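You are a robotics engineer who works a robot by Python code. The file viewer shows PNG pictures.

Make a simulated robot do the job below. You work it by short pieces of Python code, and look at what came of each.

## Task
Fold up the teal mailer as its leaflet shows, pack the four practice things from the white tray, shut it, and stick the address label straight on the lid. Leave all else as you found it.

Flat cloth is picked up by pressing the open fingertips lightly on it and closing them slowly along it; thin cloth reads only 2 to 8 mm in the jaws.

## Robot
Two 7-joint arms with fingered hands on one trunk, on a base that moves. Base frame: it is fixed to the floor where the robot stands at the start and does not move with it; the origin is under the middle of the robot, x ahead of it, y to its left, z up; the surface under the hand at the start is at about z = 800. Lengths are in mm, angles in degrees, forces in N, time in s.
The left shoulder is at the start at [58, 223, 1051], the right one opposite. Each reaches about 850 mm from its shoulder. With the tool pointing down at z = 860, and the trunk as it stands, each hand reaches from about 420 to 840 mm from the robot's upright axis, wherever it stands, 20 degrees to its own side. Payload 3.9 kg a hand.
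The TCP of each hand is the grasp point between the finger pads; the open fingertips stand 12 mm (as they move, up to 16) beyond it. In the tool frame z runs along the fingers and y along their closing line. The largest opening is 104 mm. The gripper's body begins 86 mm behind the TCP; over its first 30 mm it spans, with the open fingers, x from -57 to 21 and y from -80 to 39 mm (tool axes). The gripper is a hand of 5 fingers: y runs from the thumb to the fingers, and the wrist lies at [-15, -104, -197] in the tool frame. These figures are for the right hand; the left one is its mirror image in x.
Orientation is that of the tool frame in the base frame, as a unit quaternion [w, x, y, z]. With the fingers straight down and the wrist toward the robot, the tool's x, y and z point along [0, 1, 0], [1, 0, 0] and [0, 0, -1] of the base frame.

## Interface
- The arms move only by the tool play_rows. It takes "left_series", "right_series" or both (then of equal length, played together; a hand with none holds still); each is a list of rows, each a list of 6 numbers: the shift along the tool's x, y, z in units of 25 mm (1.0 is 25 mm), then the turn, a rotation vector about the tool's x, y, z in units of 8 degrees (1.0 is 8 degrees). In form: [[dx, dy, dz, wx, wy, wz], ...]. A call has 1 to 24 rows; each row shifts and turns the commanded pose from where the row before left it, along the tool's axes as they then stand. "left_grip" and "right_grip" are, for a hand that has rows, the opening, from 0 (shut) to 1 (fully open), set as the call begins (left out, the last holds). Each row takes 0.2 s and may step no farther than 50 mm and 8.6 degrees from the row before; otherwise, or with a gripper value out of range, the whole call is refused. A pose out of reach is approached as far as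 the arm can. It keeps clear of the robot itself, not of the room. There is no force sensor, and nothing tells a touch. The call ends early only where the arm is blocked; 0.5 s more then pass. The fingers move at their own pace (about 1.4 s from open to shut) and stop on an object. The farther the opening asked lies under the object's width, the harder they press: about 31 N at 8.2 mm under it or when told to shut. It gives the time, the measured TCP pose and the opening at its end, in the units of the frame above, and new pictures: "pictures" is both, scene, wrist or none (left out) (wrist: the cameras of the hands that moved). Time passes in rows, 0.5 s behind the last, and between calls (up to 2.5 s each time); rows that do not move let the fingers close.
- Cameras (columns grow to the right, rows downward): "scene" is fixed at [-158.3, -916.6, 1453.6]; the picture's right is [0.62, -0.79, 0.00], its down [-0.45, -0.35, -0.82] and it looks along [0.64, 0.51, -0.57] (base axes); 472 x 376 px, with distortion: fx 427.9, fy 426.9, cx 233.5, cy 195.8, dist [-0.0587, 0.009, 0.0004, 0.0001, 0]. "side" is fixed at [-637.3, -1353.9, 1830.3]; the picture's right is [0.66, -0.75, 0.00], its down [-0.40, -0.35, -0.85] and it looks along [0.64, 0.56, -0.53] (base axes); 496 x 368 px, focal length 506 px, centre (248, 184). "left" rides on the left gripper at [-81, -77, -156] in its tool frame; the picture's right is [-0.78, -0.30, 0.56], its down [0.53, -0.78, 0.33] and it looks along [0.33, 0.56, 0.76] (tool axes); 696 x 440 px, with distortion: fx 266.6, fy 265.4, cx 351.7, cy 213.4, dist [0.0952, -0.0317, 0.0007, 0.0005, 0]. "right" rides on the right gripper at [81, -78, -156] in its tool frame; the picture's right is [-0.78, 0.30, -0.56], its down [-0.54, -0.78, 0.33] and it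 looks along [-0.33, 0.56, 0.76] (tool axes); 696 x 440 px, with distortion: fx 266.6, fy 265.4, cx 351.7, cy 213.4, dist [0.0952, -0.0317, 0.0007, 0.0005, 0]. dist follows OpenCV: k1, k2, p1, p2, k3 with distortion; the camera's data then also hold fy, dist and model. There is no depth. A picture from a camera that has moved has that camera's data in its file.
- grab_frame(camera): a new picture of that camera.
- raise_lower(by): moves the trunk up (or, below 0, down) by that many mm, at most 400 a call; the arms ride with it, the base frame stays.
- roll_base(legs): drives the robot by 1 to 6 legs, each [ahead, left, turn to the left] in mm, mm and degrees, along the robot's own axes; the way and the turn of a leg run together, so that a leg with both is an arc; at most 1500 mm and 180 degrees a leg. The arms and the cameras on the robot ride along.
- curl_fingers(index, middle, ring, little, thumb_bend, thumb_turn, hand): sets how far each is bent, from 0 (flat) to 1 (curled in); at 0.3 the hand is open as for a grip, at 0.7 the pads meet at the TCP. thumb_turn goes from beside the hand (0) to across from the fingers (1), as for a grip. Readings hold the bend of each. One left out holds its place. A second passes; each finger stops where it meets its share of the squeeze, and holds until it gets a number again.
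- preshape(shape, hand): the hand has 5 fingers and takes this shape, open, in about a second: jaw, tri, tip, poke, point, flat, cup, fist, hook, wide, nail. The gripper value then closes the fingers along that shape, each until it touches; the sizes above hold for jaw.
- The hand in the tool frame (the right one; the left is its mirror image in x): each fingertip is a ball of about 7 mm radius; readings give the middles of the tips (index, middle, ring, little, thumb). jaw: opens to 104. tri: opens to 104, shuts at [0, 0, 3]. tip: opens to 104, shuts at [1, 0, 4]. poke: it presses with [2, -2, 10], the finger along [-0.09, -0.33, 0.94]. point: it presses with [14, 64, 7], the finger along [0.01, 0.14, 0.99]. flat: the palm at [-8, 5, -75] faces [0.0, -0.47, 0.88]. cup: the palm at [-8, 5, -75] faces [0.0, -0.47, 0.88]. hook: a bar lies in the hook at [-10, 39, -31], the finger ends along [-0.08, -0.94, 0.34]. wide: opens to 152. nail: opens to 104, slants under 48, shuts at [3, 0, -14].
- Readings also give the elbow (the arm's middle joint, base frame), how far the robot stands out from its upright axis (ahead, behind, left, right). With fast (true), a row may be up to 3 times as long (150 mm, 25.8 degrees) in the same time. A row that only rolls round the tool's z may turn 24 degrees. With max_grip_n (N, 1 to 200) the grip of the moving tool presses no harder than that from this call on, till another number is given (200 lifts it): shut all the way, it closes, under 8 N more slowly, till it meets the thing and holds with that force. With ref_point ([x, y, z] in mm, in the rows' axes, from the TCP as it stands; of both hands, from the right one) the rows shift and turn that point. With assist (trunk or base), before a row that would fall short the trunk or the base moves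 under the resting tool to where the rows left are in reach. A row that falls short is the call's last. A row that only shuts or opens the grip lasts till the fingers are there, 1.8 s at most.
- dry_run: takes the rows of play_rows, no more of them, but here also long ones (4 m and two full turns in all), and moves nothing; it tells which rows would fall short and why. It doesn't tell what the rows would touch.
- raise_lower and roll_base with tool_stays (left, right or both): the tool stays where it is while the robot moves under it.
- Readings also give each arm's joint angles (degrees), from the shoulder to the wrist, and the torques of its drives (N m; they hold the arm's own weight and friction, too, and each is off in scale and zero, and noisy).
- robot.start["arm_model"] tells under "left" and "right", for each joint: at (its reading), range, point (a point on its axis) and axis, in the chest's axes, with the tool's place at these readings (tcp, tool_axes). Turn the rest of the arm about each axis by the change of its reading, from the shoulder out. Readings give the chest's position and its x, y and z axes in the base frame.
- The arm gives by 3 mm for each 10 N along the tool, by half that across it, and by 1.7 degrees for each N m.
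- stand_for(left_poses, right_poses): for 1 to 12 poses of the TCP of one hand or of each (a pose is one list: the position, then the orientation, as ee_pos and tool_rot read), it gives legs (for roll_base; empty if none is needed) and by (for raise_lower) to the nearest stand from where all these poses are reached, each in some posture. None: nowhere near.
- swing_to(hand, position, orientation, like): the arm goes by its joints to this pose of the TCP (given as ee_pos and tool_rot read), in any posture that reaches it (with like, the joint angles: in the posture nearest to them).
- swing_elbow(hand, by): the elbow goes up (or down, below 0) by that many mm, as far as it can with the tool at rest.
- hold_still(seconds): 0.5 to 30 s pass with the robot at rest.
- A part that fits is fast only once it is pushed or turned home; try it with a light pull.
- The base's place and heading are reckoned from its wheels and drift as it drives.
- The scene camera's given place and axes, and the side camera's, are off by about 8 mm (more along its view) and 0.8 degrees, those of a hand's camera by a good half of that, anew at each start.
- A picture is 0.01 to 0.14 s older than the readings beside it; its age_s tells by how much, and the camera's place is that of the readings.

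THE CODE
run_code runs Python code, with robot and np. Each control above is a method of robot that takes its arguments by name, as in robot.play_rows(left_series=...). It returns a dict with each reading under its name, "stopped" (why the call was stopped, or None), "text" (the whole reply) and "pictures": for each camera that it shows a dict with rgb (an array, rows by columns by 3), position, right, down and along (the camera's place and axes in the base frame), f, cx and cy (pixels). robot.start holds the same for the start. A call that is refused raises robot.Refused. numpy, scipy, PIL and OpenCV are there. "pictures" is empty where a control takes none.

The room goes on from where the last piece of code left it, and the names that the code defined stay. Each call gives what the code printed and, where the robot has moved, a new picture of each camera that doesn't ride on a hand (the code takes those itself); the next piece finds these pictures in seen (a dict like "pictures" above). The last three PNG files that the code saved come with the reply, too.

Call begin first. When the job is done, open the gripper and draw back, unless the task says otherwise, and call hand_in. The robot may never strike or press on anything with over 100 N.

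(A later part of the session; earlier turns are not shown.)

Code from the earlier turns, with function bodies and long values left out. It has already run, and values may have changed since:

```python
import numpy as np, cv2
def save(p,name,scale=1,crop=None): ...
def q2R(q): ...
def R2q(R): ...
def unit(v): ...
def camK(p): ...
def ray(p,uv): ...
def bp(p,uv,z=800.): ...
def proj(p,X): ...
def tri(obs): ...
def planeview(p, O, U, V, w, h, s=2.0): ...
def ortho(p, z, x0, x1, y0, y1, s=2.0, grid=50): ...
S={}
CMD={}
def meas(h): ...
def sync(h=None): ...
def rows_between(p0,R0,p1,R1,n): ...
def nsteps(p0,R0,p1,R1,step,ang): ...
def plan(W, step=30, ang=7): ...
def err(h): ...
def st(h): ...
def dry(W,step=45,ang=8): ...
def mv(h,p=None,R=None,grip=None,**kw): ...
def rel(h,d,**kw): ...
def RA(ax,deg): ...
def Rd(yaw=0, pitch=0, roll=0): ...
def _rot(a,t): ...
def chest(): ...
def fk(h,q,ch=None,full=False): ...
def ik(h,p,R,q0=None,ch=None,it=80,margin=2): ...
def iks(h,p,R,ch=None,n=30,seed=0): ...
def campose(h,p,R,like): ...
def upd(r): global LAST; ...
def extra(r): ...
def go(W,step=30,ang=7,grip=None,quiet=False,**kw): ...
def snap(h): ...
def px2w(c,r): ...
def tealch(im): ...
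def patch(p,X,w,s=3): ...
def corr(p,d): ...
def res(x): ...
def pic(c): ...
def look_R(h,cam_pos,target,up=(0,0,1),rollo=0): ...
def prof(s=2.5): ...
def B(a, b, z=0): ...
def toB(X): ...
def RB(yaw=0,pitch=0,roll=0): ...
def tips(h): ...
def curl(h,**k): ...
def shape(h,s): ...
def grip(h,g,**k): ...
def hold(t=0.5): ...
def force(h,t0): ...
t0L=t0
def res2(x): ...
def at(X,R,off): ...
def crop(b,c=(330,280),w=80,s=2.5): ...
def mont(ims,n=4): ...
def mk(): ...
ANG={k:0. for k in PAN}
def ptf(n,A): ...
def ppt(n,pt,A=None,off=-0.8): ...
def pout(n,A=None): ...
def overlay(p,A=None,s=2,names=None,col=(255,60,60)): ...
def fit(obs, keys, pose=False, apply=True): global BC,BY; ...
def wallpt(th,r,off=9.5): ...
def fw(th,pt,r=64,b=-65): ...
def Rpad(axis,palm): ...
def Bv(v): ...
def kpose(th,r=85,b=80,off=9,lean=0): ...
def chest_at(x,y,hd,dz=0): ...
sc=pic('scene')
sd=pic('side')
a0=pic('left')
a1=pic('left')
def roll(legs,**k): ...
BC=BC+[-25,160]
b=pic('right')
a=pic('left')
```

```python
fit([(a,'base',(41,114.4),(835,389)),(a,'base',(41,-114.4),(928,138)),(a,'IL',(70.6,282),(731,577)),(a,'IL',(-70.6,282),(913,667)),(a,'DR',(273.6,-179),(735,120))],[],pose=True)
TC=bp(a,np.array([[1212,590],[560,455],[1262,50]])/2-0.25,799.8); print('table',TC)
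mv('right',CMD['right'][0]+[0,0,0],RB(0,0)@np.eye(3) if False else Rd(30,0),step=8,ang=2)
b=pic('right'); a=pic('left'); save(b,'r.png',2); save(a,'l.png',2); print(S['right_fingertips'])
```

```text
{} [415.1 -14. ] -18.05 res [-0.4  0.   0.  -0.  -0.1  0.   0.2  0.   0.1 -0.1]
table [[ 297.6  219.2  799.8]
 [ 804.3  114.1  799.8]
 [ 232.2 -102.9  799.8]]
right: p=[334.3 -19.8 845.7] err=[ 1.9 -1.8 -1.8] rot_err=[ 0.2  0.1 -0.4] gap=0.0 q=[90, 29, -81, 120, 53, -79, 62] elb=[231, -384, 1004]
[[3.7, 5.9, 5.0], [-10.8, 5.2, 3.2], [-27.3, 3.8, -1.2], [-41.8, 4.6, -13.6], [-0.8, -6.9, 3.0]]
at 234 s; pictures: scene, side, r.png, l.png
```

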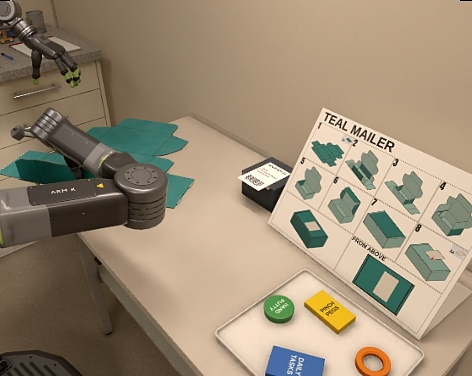

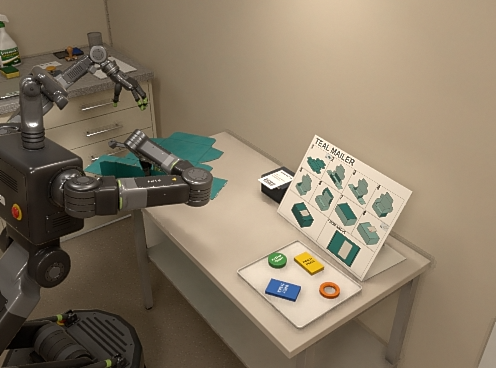

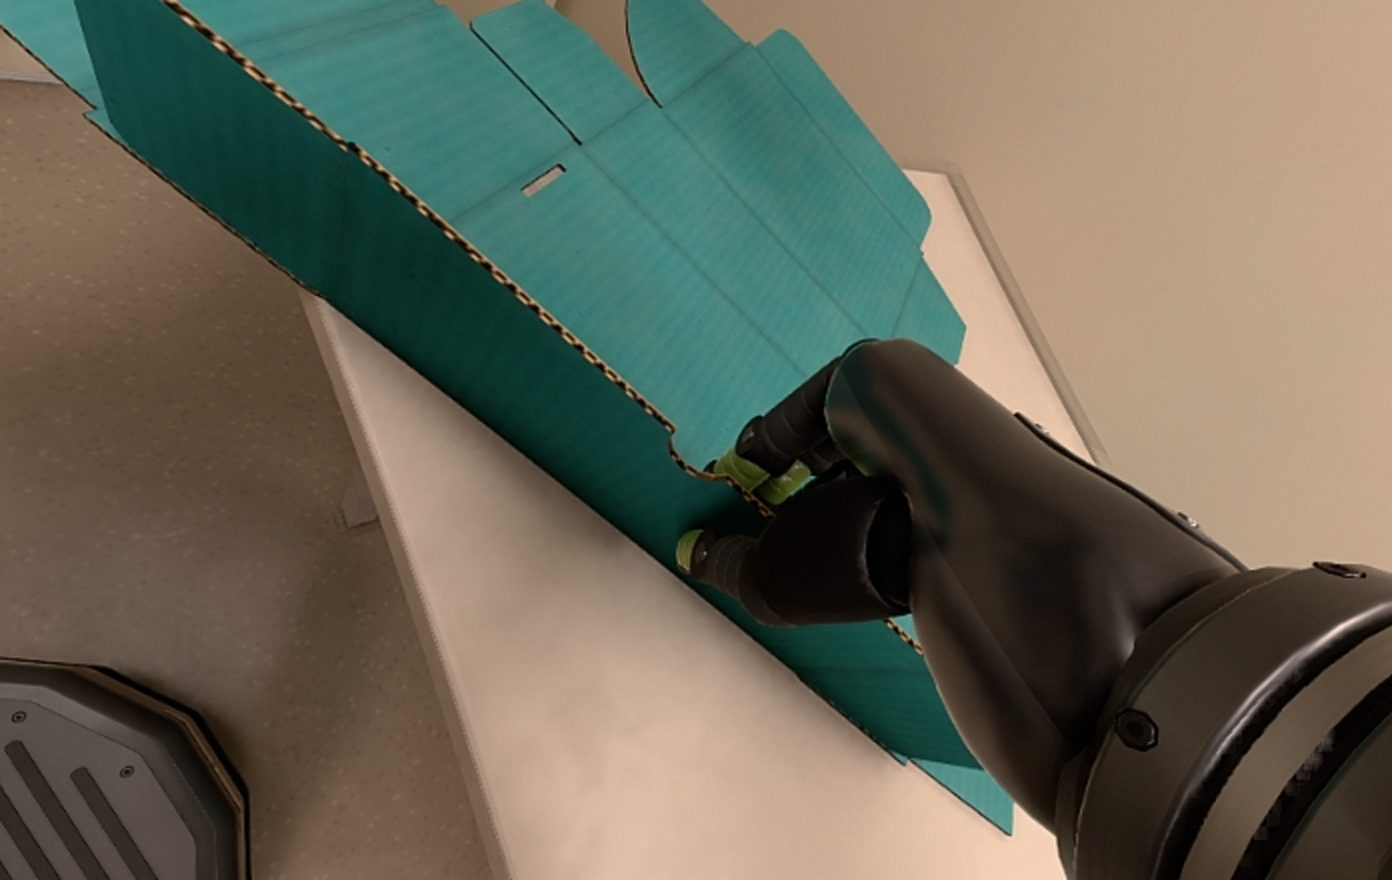

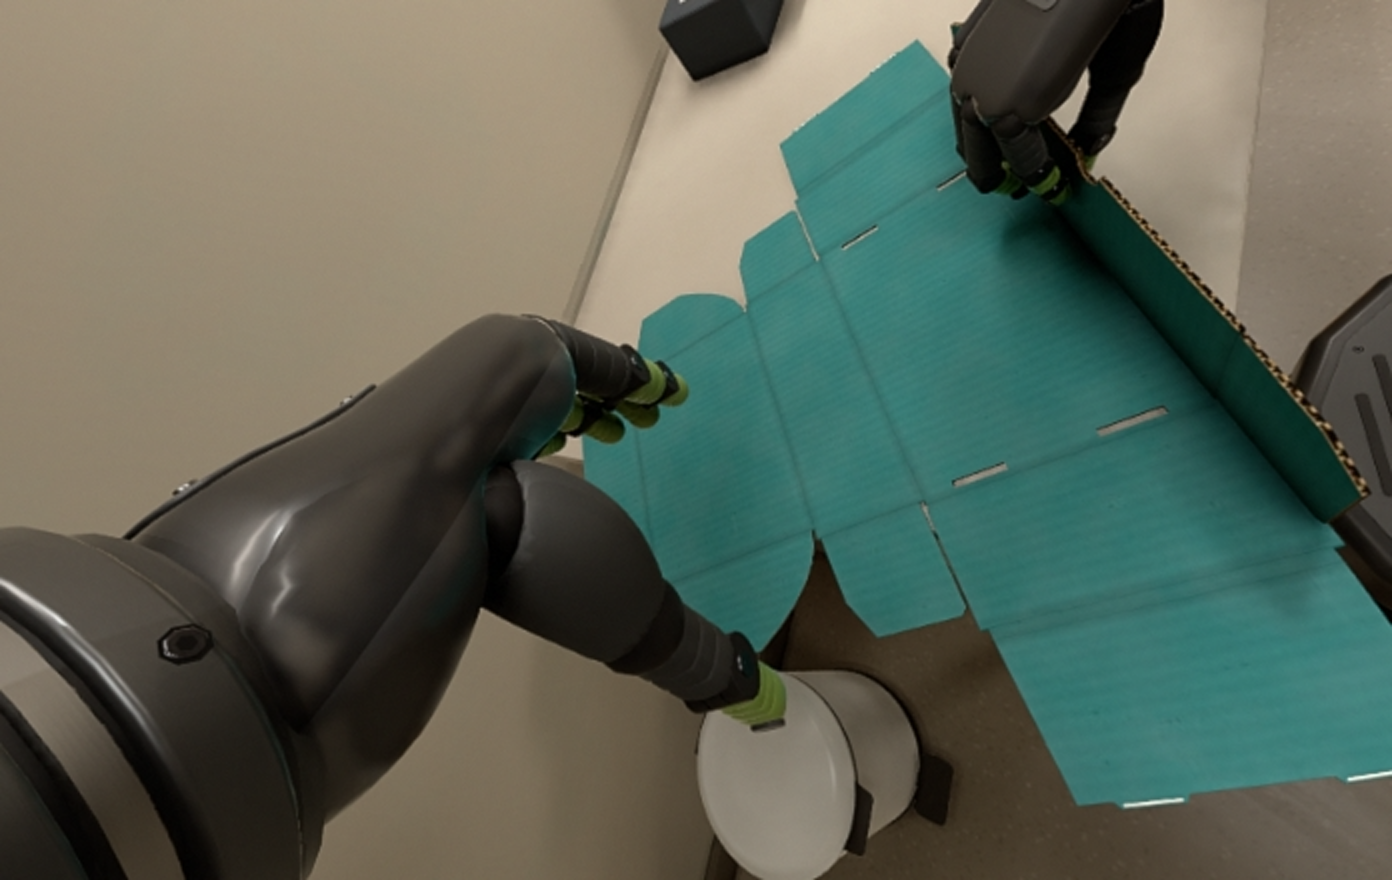

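```python
fit([(a,'base',(41,114.4),(980,475)),(a,'base',(41,-114.4),(860,237)),(a,'IL',(70.6,282),(1078,804)),(a,'IR',(70.6,-282),(780,146)),(a,'IR',(-70.6,-282),(918,41))],[],pose=True)
grip('right',0.45,max_grip_n=30)
rel('right',(0,0,75),step=12)
a=pic('left'); save(overlay(a),'l.png')
print('table edge in box frame',toB(TC))
ch=chest()
q=S['left_joint angles']
for mg,q,el in iks('left',*kpose(10),ch=ch,n=25)[:8]:
    qq=q; out=[]
    for th in (30,60,90,110,135): qq,e=ik('left',*kpose(th),qq,ch); out.append(round(e,1))
    print('  L',round(mg),q.round(),el.round(),out,qq.round(),fk('left',qq,ch,True)[2][3].round())
```

```text
{} [394.4  35.8] 20.54 res [-0.6  0.1 -0.2  0.5  0.4  0.3 -0.2 -0.8 -0.2 -0.9]
right: p=[332.8 -18.4 920.7] err=[ 0.4 -0.4 -1.8] rot_err=[ 0.2  0.4 -0.1] gap=47.0 q=[98, 28, -75, 119, 64, -84, 60] elb=[238, -378, 1055]
table edge in box frame [[ -26.3  205.7   -1.7]
 [ 411.3  -70.5   -1.7]
 [-200.5  -73.    -1.7]]
  L 43 [  59.   44.  -60.   51.   -6.   72. -122.] [133. 419. 897.] [0.0, 0.0, 0.0, 13.0, 129.1] [  21.   -2.   26.  106.  -97.  113. -170.] [ 18. 203. 733.]
  L 41 [  52.   40.  -41.   51.  -22.   74. -115.] [126. 404. 870.] [0.0, 0.0, 0.0, 13.0, 129.1] [  21.   -2.   26.  106.  -97.  113. -170.] [ 18. 203. 733.]
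  L 40 [  51.   38.  -36.   51.  -27.   75. -113.] [124. 397. 862.] [0.0, 0.0, 0.0, 13.0, 129.1] [  21.   -2.   26.  106.  -97.  113. -170.] [ 18. 203. 733.]
  L 32 [  46.   27.   -7.   51.  -54.   83. -103.] [126. 352. 826.] [0.0, 0.0, 0.0, 12.5, 128.5] [  21.   -2.   27.  106.  -97.  113. -170.] [ 19. 202. 733.]
  L 26 [ 46.  21.   7.  51. 112. -89.  80.] [133. 323. 816.] [0.0, 0.0, 0.0, 0.1, 0.0] [ 23.  18.  15.  99.  98. -92. -18.] [ 28. 308. 753.]
  L 23 [  84.   44. -118.   51. -141.  -78.   39.] [173. 420. 976.] [0.2, 0.0, 0.0, 0.0, 0.0] [  99.   67. -124.   99. -162.  -47.  -85.] [  81.  500. 1038.]
  L 22 [ 46.  17.  15.  51. 104. -93.  81.] [140. 306. 813.] [0.0, 0.0, 0.0, 0.1, 0.0] [ 24.  13.  19.  99.  94. -98. -18.] [ 37. 283. 749.]
  L 21 [ 47.  16.  18.  51. -79.  94. -98.] [142. 299. 813.] [0.0, 0.0, 0.0, 13.0, 129.1] [  21.   -2.   26.  106.  -97.  113. -170.] [ 18. 203. 733.]
at 238 s; pictures: scene, side, l.png
```

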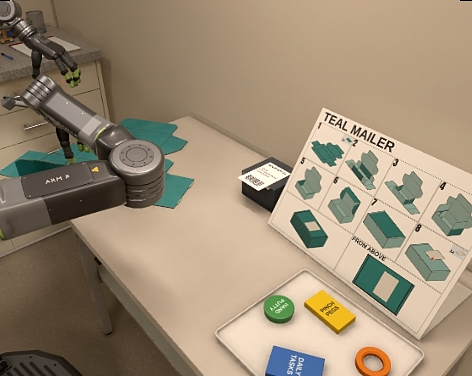

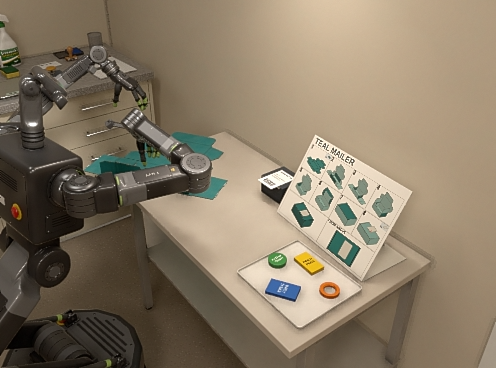

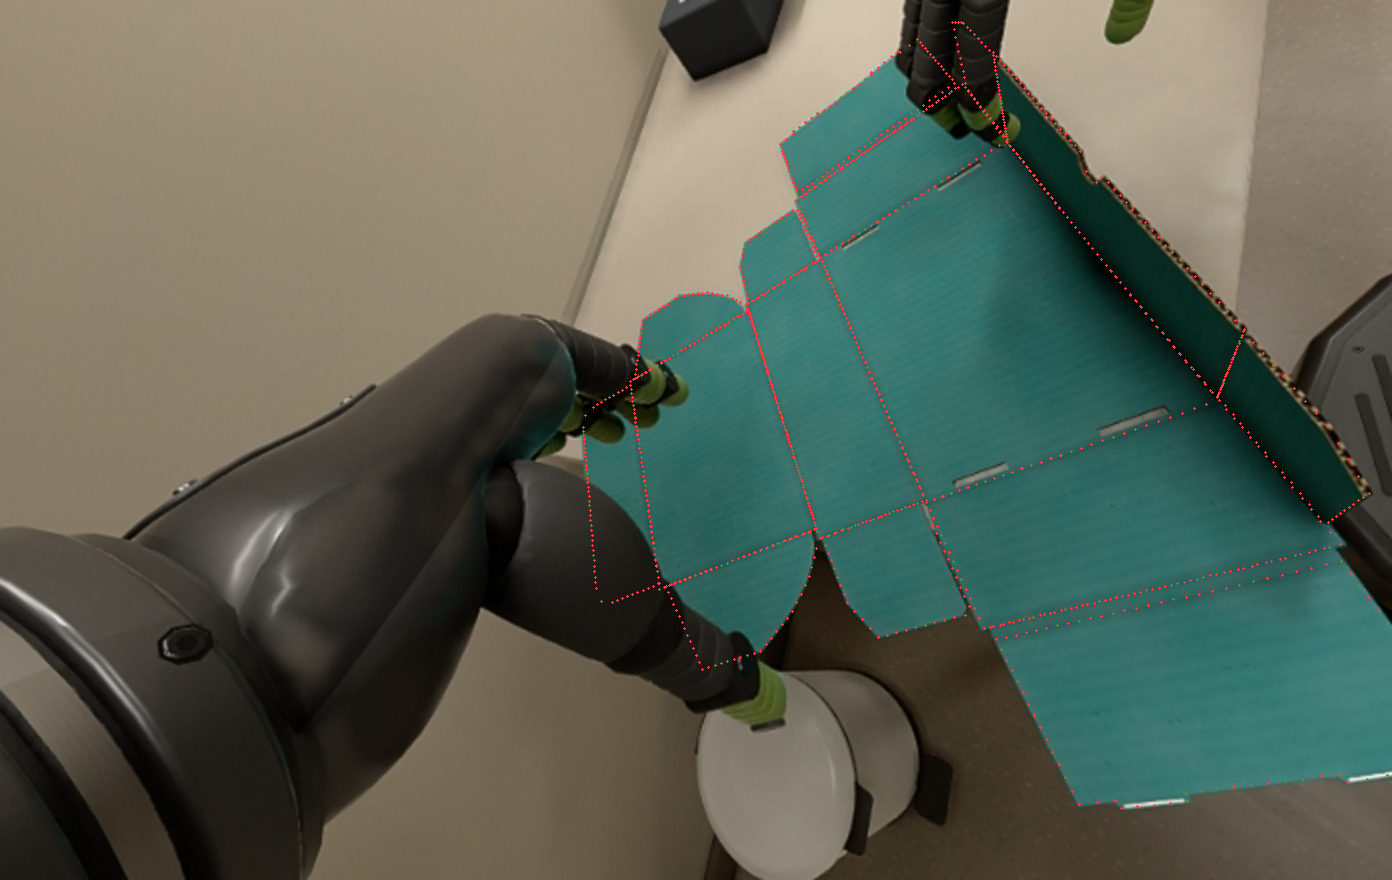

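```python
mv('left',(430,430,1020),Rd(-60,0))
grip('right',0.6); print(S['right_fingertips'])
mv('right',B(8,10,120),RB(0,0)); mv('right',B(8,10,20),step=15); t0R=np.array(S['right_joint torques'])
mv('right',B(8,10,3),step=3); print(force('right',t0R))
shape('left','flat'); curl('left',index=0.1,middle=0.1); hold(0.5); print(S['left_fingertips'],S['left_bend'])
p,R=kpose(0,100,215); p=p+[0,0,150]
q,e=ik('left',p,R,[84,44,-118,51,-141,-78,39]); print(q,e,p)
r=upd(robot.swing_to(hand='left',position=p.tolist(),orientation=R2q(R),like=q.tolist())); print(r['stopped'],extra(r)); sync('left'); st('left'); print(p)
print(force('right',t0R)); st('right')
save(overlay(pic('right')),'r.png')
```

```text
left: p=[ 430.2  428.2 1019.5] err=[ 0.2 -1.8 -0.5] rot_err=[-0.   0.1  0. ] gap=103.8 q=[103, 57, -56, 54, 102, -102, -55] elb=[132, 466, 1074]
[[6.6, 38.4, 4.2], [-11.0, 38.4, 4.2], [-27.6, 38.9, 0.5], [-43.4, 41.0, -11.8], [-1.0, -39.9, 3.3]]
right: p=[399.4  47.2 920.7] err=[ 1.  -0.8 -0.8] rot_err=[ 0.1  0.3 -0. ] gap=62.2 q=[100, 13, -78, 98, 59, -85, 63] elb=[260, -298, 1057]
right: p=[400.   48.9 820.9] err=[ 1.6  0.9 -0.6] rot_err=[ 0.2  0.3 -0. ] gap=62.2 q=[91, 14, -85, 99, 48, -78, 67] elb=[259, -304, 1001]
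right: p=[400.6  47.2 814.3] err=[ 2.2 -0.8  9.8] rot_err=[ 0.5 -0.3 -0. ] gap=61.3 q=[90, 14, -85, 99, 47, -77, 66] elb=[256, -304, 996]
[ 0.3 -1.2 18.4]
[[-10.9, 84.5, -12.5], [11.7, 92.0, -6.8], [32.9, 98.6, -23.8], [54.5, 73.5, -34.5], [-41.1, 54.7, -45.7]] [0.11, 0.1, 0.0, 0.04, 0.33, 0.06]
[ 102.8   60.4 -122.8   54.5 -147.5  -84.7   65.5] 0.005639407326948436 [ 473.4  358.9 1006.5]
Traceback (most recent call last):
  File "code36", line 9, in <module>
    r=upd(robot.swing_to(hand='left',position=p.tolist(),orientation=R2q(R),like=q.tolist())); print(r['stopped'],extra(r)); sync('left'); st('left'); print(p)
          ~~~~~~~~~~~~~~^^^^^^^^^^^^^^^^^^^^^^^^^^^^^^^^^^^^^^^^^^^^^^^^^^^^^^^^^^^^^^^^^^^^
Refused: it found no way there; nothing moved
at 249 s; pictures: scene, side
```

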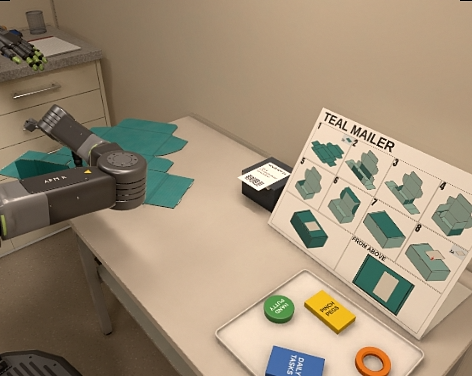

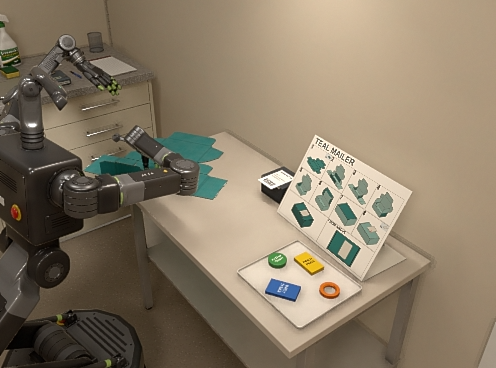

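```python
mv('right',B(8,10,6),step=3); print(force('right',t0R))
def swq(h,q):
    p,R=fk(h,q)
    try: r=upd(robot.swing_to(hand=h,position=p.tolist(),orientation=R2q(R),like=[float(v) for v in q]))
    except robot.Refused as e: print('refused',e,q); return False
    if r['stopped'] or extra(r): print(r['stopped'],extra(r))
    sync(h); st(h); return not r['stopped']
qs=[[98,57,-70,70,102,-55,-55],[95,57,-85,75,80,-20,-20],[95,57,-100,75,-30,-20,70],[95,57,-115,70,-135,-25,120],[100,60,-122,58,-147,-60,80]]
for q in qs: print(fk('left',q)[0])
for q in qs:
    if not swq('left',np.array(q,float)): break
```

```text
right: p=[399.   47.3 815.8] err=[ 0.6 -0.7  8.3] rot_err=[ 0.1 -0.2 -0. ] gap=62.7 q=[90, 14, -85, 99, 47, -77, 66] elb=[255, -302, 996]
[-3.1 -3.  13.9]
[558.4 353.7 979.6]
[614.1 347.4 926. ]
[634.  413.3 910.1]
[598.6 355.1 836.2]
[545.5 376.  932.6]
left: p=[558.7 352.9 980.3] err=[0. 0. 0.] rot_err=[0. 0. 0.] gap=38.7 q=[95, 57, -65, 70, 100, -57, -55] elb=[132, 465, 1045]
left: p=[614.8 347.4 928.4] err=[0. 0. 0.] rot_err=[0. 0. 0.] gap=38.7 q=[91, 57, -78, 75, 80, -23, -22] elb=[132, 465, 1030]
left: p=[634.8 415.1 912.9] err=[0. 0. 0.] rot_err=[0. 0. 0.] gap=38.7 q=[92, 57, -95, 75, -27, -19, 65] elb=[131, 468, 1022]
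left: p=[600.1 354.2 839.7] err=[0. 0. 0.] rot_err=[0. 0. 0.] gap=39.9 q=[96, 57, -117, 70, -133, -26, 119] elb=[130, 466, 1030]
left: p=[546.1 376.  935.5] err=[0. 0. 0.] rot_err=[0. 0. 0.] gap=39.4 q=[99, 61, -119, 58, -149, -60, 81] elb=[114, 477, 1038]
at 261 s; pictures: scene, side
```

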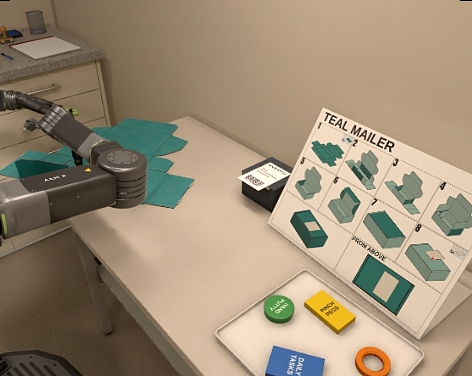

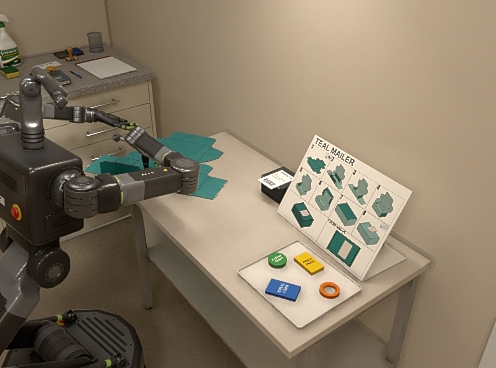

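```python
b=pic('right'); save(overlay(b),'r.png')
MT=np.array([11.7,92,-6.8])
p,R=kpose(0,100,215)
print(dry({'left':[(p+[0,0,110],R),(p+[0,0,-25],R)]}))
mv('left',p+[0,0,110],R)
save(overlay(pic('left')),'l.png')
```

```text
left hand would fall short: row 7 (row 7: joint 4 at its end (1 is at the shoulder); short by 12.0 mm and 0.0 degrees; the last pose is in reach with the trunk moved by -100.0 mm; with assist the robot looks for a place from which the rows are in reach)
left fingertips at the last pose, as now bent (base frame): [[500.0, 315.0, 770.0], [484.0, 299.0, 767.0], [461.0, 299.0, 751.0], [433.0, 315.0, 760.0], [514.0, 367.0, 765.0]]
left: p=[474.4 362.4 969.6] err=[ 1.2  1.  -0.2] rot_err=[-0.4  0.2 -0.1] gap=39.4 q=[93, 59, -114, 50, -151, -87, 65] elb=[116, 475, 1018]
at 262 s; pictures: scene, side, r.png, l.png
```

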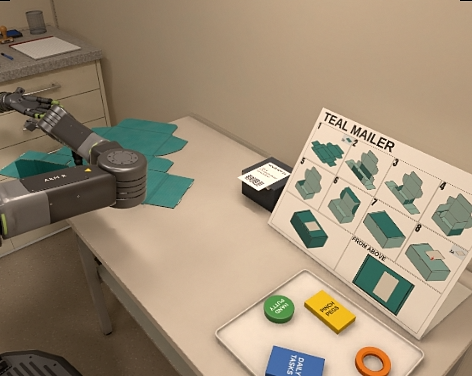

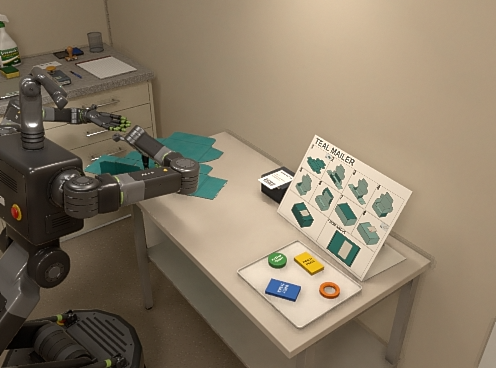

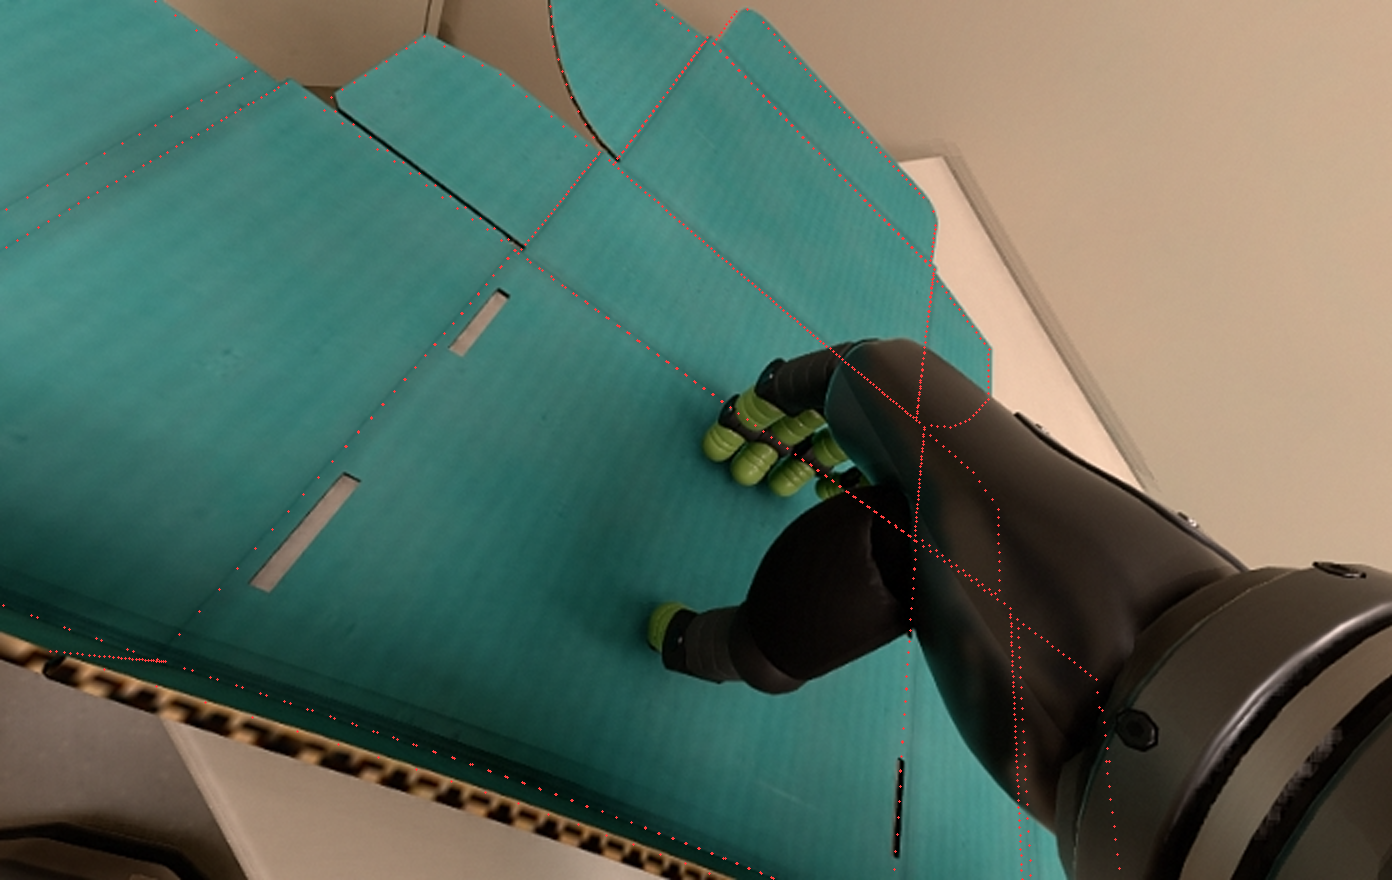

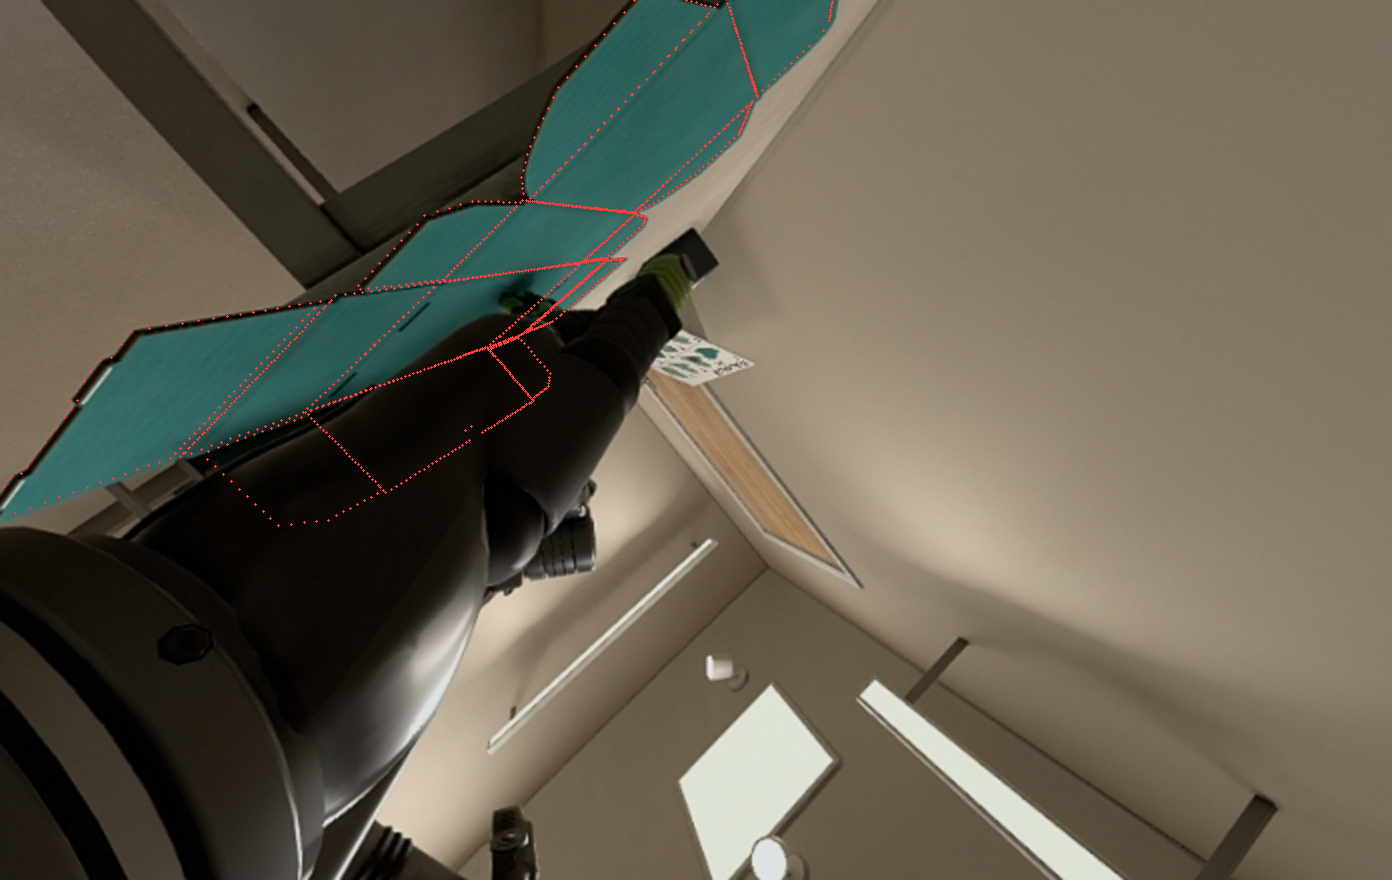

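```python
curl('left',index=0.17,middle=0.2,ring=0.12); hold(0.5); print(S['left_fingertips']); MT=np.array(S['left_fingertips'][1])
W=[kpose(0,100,188,-60,-8),kpose(0,100,188,22,-8),kpose(0,100,160,22,0),kpose(0,100,108,20,0)]
print(dry({'left':W},step=30))
go({'left':W[:2]},step=15); print(toB(tips('left')))
t0L=np.array(S['left_joint torques'])
go({'left':W[2:]},step=8); print(toB(tips('left')),force('left',t0L))
save(overlay(pic('left')),'l.png'); save(overlay(pic('right')),'r.png')
```

```text
[[-7.4, 76.7, -7.0], [11.1, 75.2, 0.1], [31.3, 83.9, -12.2], [54.5, 73.5, -34.5], [-41.1, 54.7, -45.7]]
every row is in reach
left fingertips at the last pose, as now bent (base frame): [[538.0, 209.0, 774.0], [521.0, 198.0, 780.0], [502.0, 193.0, 766.0], [472.0, 207.0, 758.0], [554.0, 260.0, 762.0]]
left: p=[487.5 322.  838.4] err=[0.1 0.4 1. ] rot_err=[-0.2 -0.  -0.1] gap=40.2 q=[79, 46, -116, 34, -149, -89, 56] elb=[156, 429, 960]
[[194.9 192.7 -27.2]
 [176.4 188.1 -21.6]
 [156.2 192.3 -36.1]
 [133.  216.2 -41.9]
 [228.6 236.6 -34.4]]
left: p=[512.9 252.7 831.7] err=[ 0.1 -1.3 -0.6] rot_err=[-0.1  0.  -0.1] gap=40.2 q=[75, 38, -112, 32, -143, -87, 53] elb=[179, 388, 931]
[[194.3 110.5 -27.5]
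 [175.8 106.7 -21.3]
 [155.6 108.9 -36.2]
 [132.4 131.7 -45.3]
 [228.1 153.  -40.6]] [ 0.2  0.6 -0. ]
at 269 s; pictures: scene, side, l.png, r.png
```

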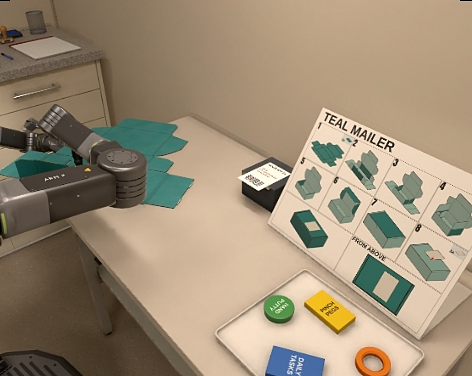

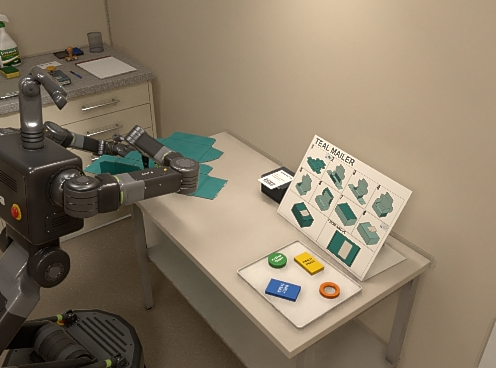

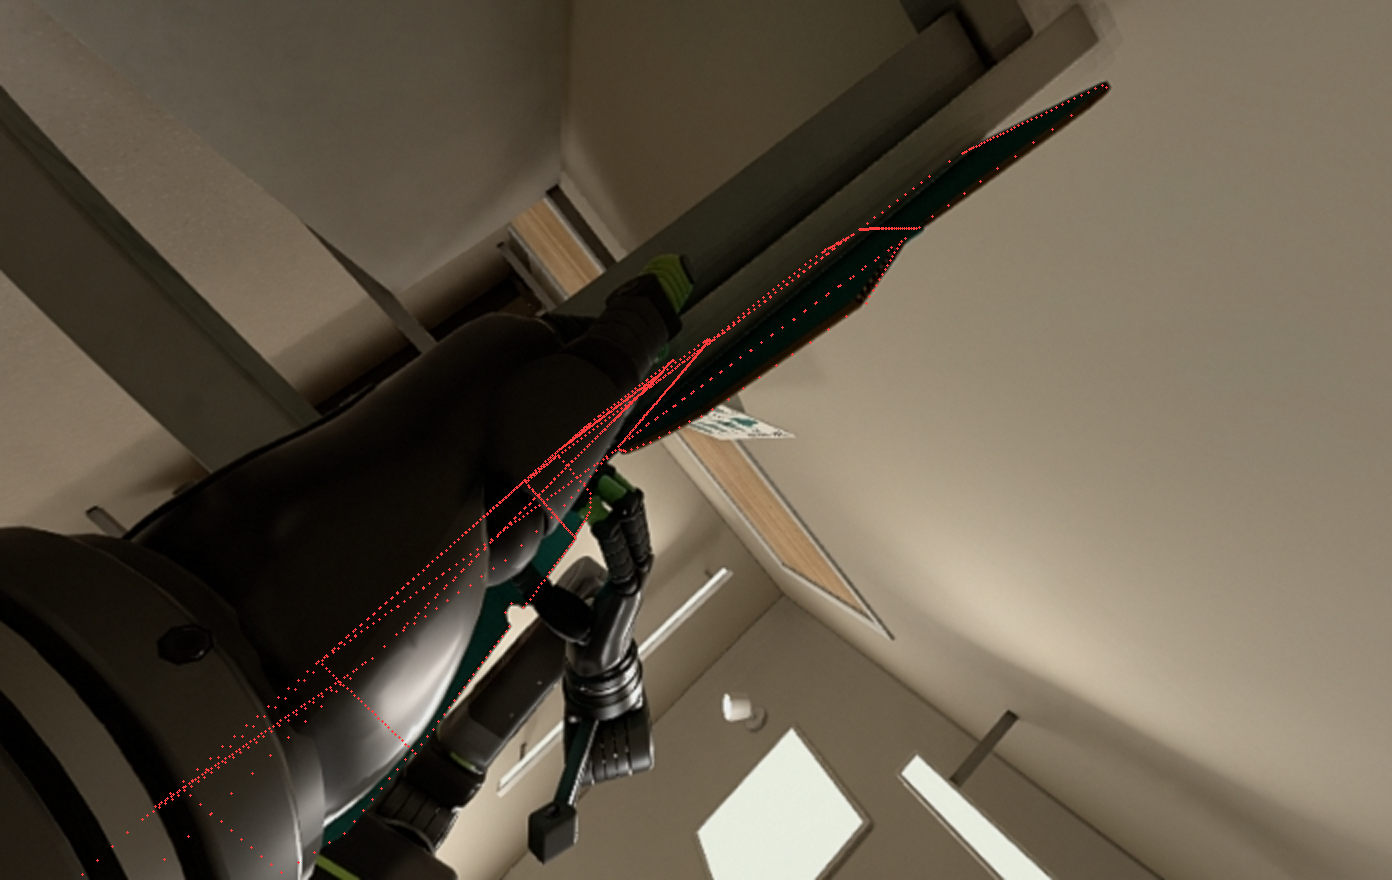

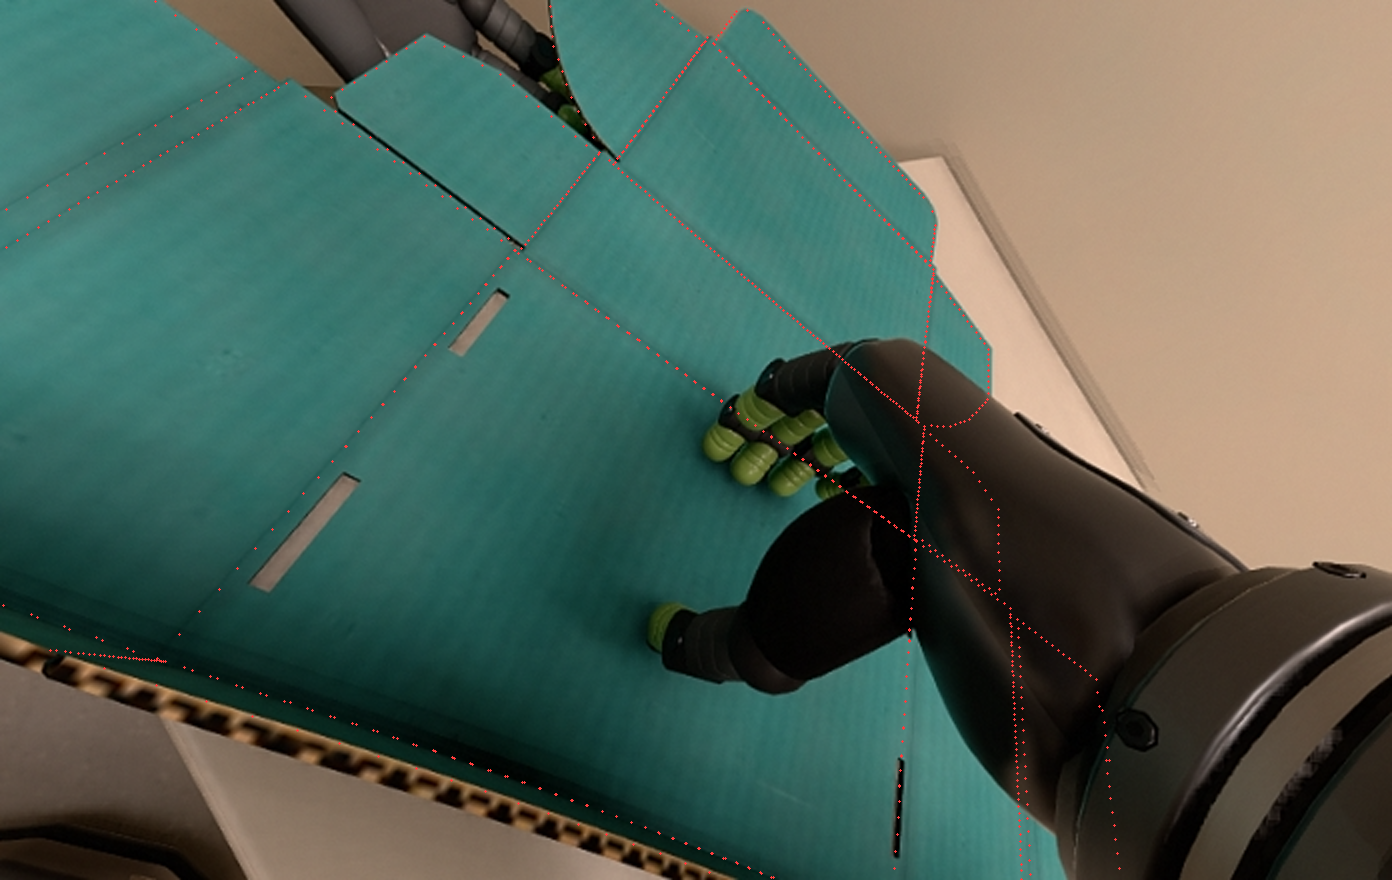

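```python
for th,r_,b_ in [(0,100,104),(10,100,104),(20,100,102),(35,98,98),(50,94,94)]:
    ok=go({'left':[kpose(th,r_,b_)]},step=5,ang=3,quiet=True); print(th,err('left')[0],force('left',t0L),force('right',t0R),np.round(S['left_joint angles']))
    if not ok: break
ANG['K']=50
save(overlay(pic('left')),'l.png'); save(overlay(pic('right')),'r.png')
```

```text
0 [ 0.2 -0.   1.5] [-0.1  1.6 -0.4] [ 1.3  0.5 12.5] [  77.   40. -112.   37. -144.  -84.   53.]
10 [-0.7 -0.5 -0. ] [ 0.1  0.8 -2.4] [ 1.2  0.5 12.8] [  79.   41. -111.   40. -146.  -83.   44.]
20 [-0.1  1.2 -0.7] [-0.8  4.1 -5.7] [ 1.4  0.4 12.2] [  82.   44. -111.   45. -149.  -81.   35.]
35 [ 1.5  0.  -0.9] [ 1.5  5.7 -5.1] [ 1.4  1.  12.6] [  86.   48. -113.   53. -150.  -78.   20.]
50 [ 1.2 -0.   0.2] [-0.   4.6 -4.4] [ 0.9  0.6 13. ] [  89.   52. -112.   62. -154.  -74.    6.]
at 277 s; pictures: scene, side, l.png, r.png
```

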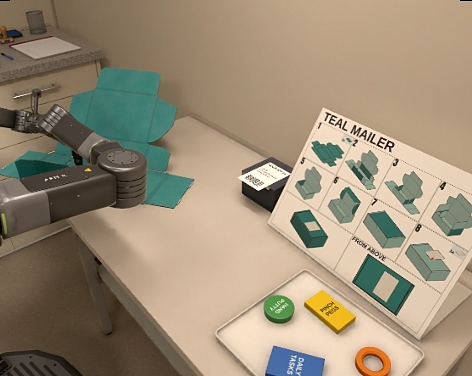

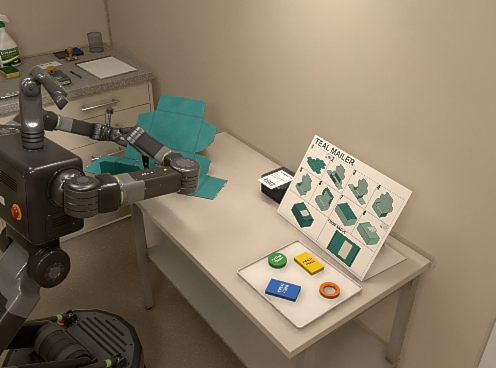

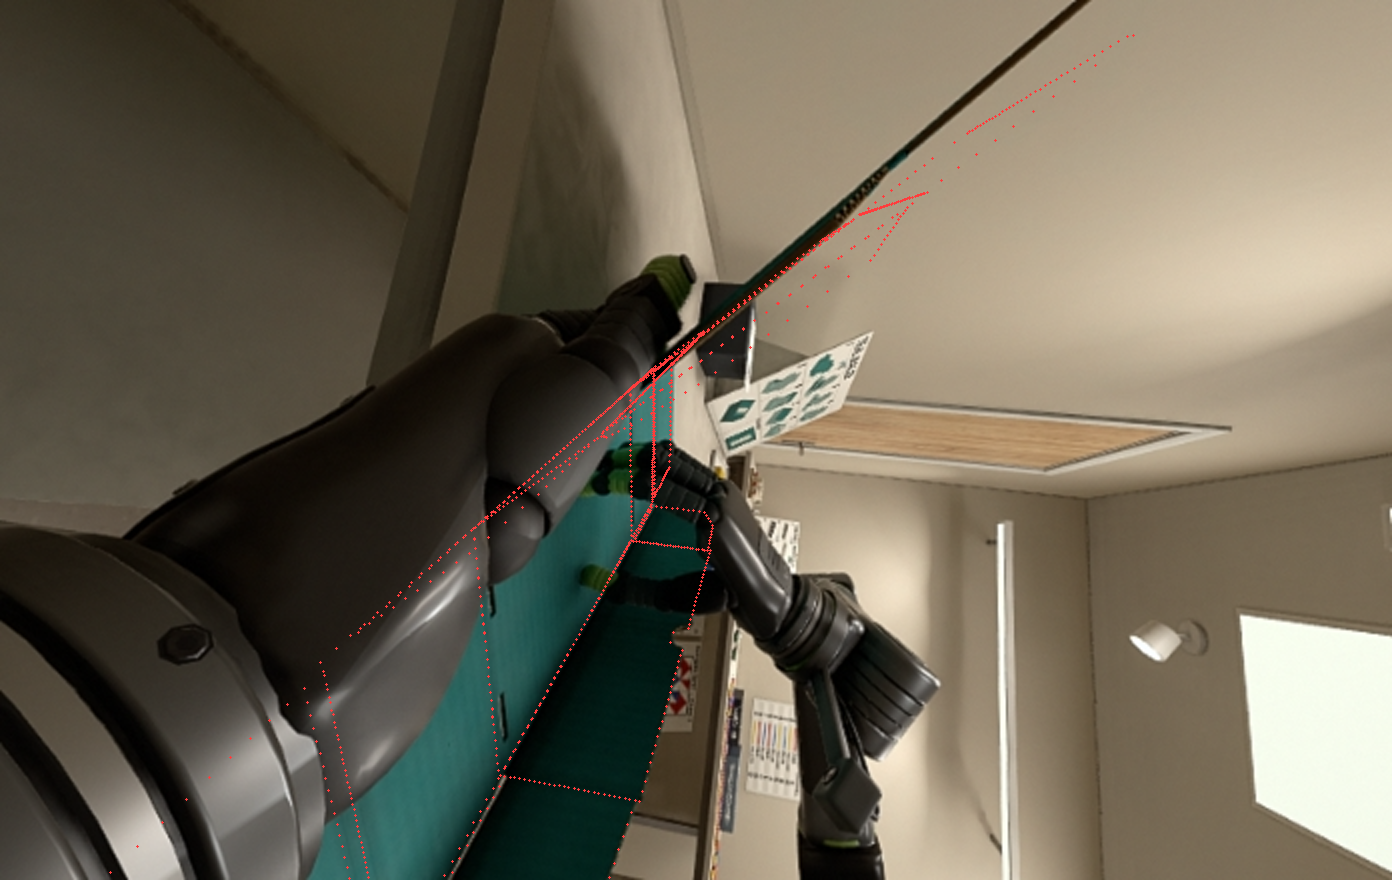

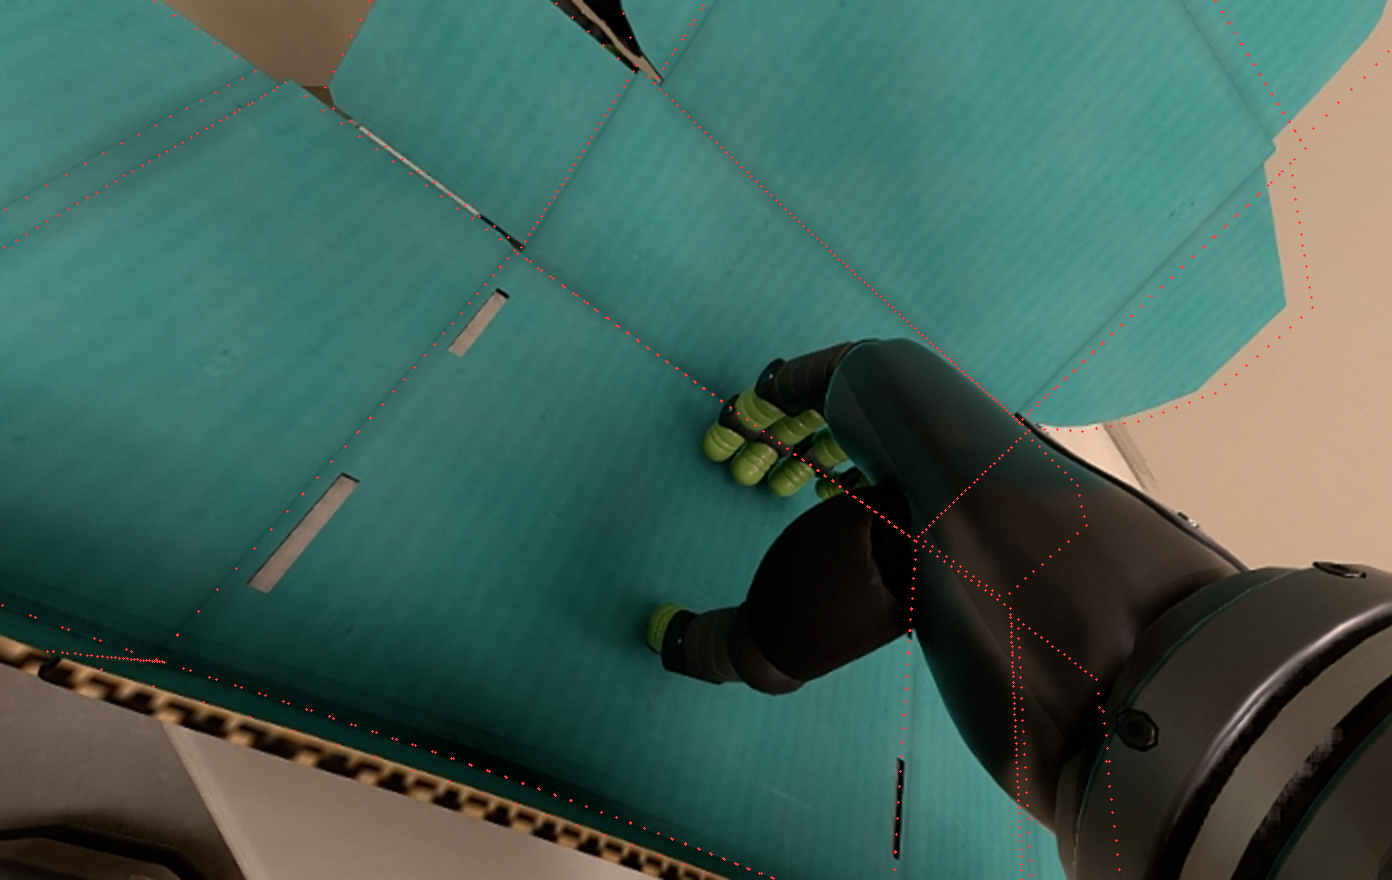

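```python
for th,r_,b_ in [(65,88,92),(80,82,90),(97,78,90)]:
    ok=go({'left':[kpose(th,r_,b_)]},step=5,ang=3,quiet=True); print(th,err('left')[0],force('left',t0L),force('right',t0R),np.round(S['left_joint angles']))
    if not ok: break
ANG['K']=97
save(overlay(pic('right')),'r0.png')
go({'left':[kpose(th,78,90) for th in (85,70,55,45)]},step=6,ang=4)
ANG['K']=57
b=pic('right'); save(overlay(b),'r.png')
```

```text
65 [ 1.8  0.4 -0.2] [ 2.   6.3 -3.9] [ 0.9  0.9 12.9] [  93.   55. -116.   70. -155.  -70.   -9.]
80 [ 1.7  0.2 -0.2] [ 2.5  8.9 -4. ] [ 1.2  0.9 12.5] [  96.   58. -119.   76. -157.  -66.  -25.]
97 [1.4 0.9 1.9] [4.8 9.4 1.3] [-0.9  0.4 13.2] [  95.   61. -116.   83. -162.  -62.  -41.]
left: p=[445.8 208.1 896.1] err=[-0.1 -1.6  2.3] rot_err=[ 0.1 -0.2 -0.2] gap=40.4 q=[90, 49, -120, 61, -147, -76, 6] elb=[158, 440, 1005]
at 287 s; pictures: scene, side, r0.png, r.png
```

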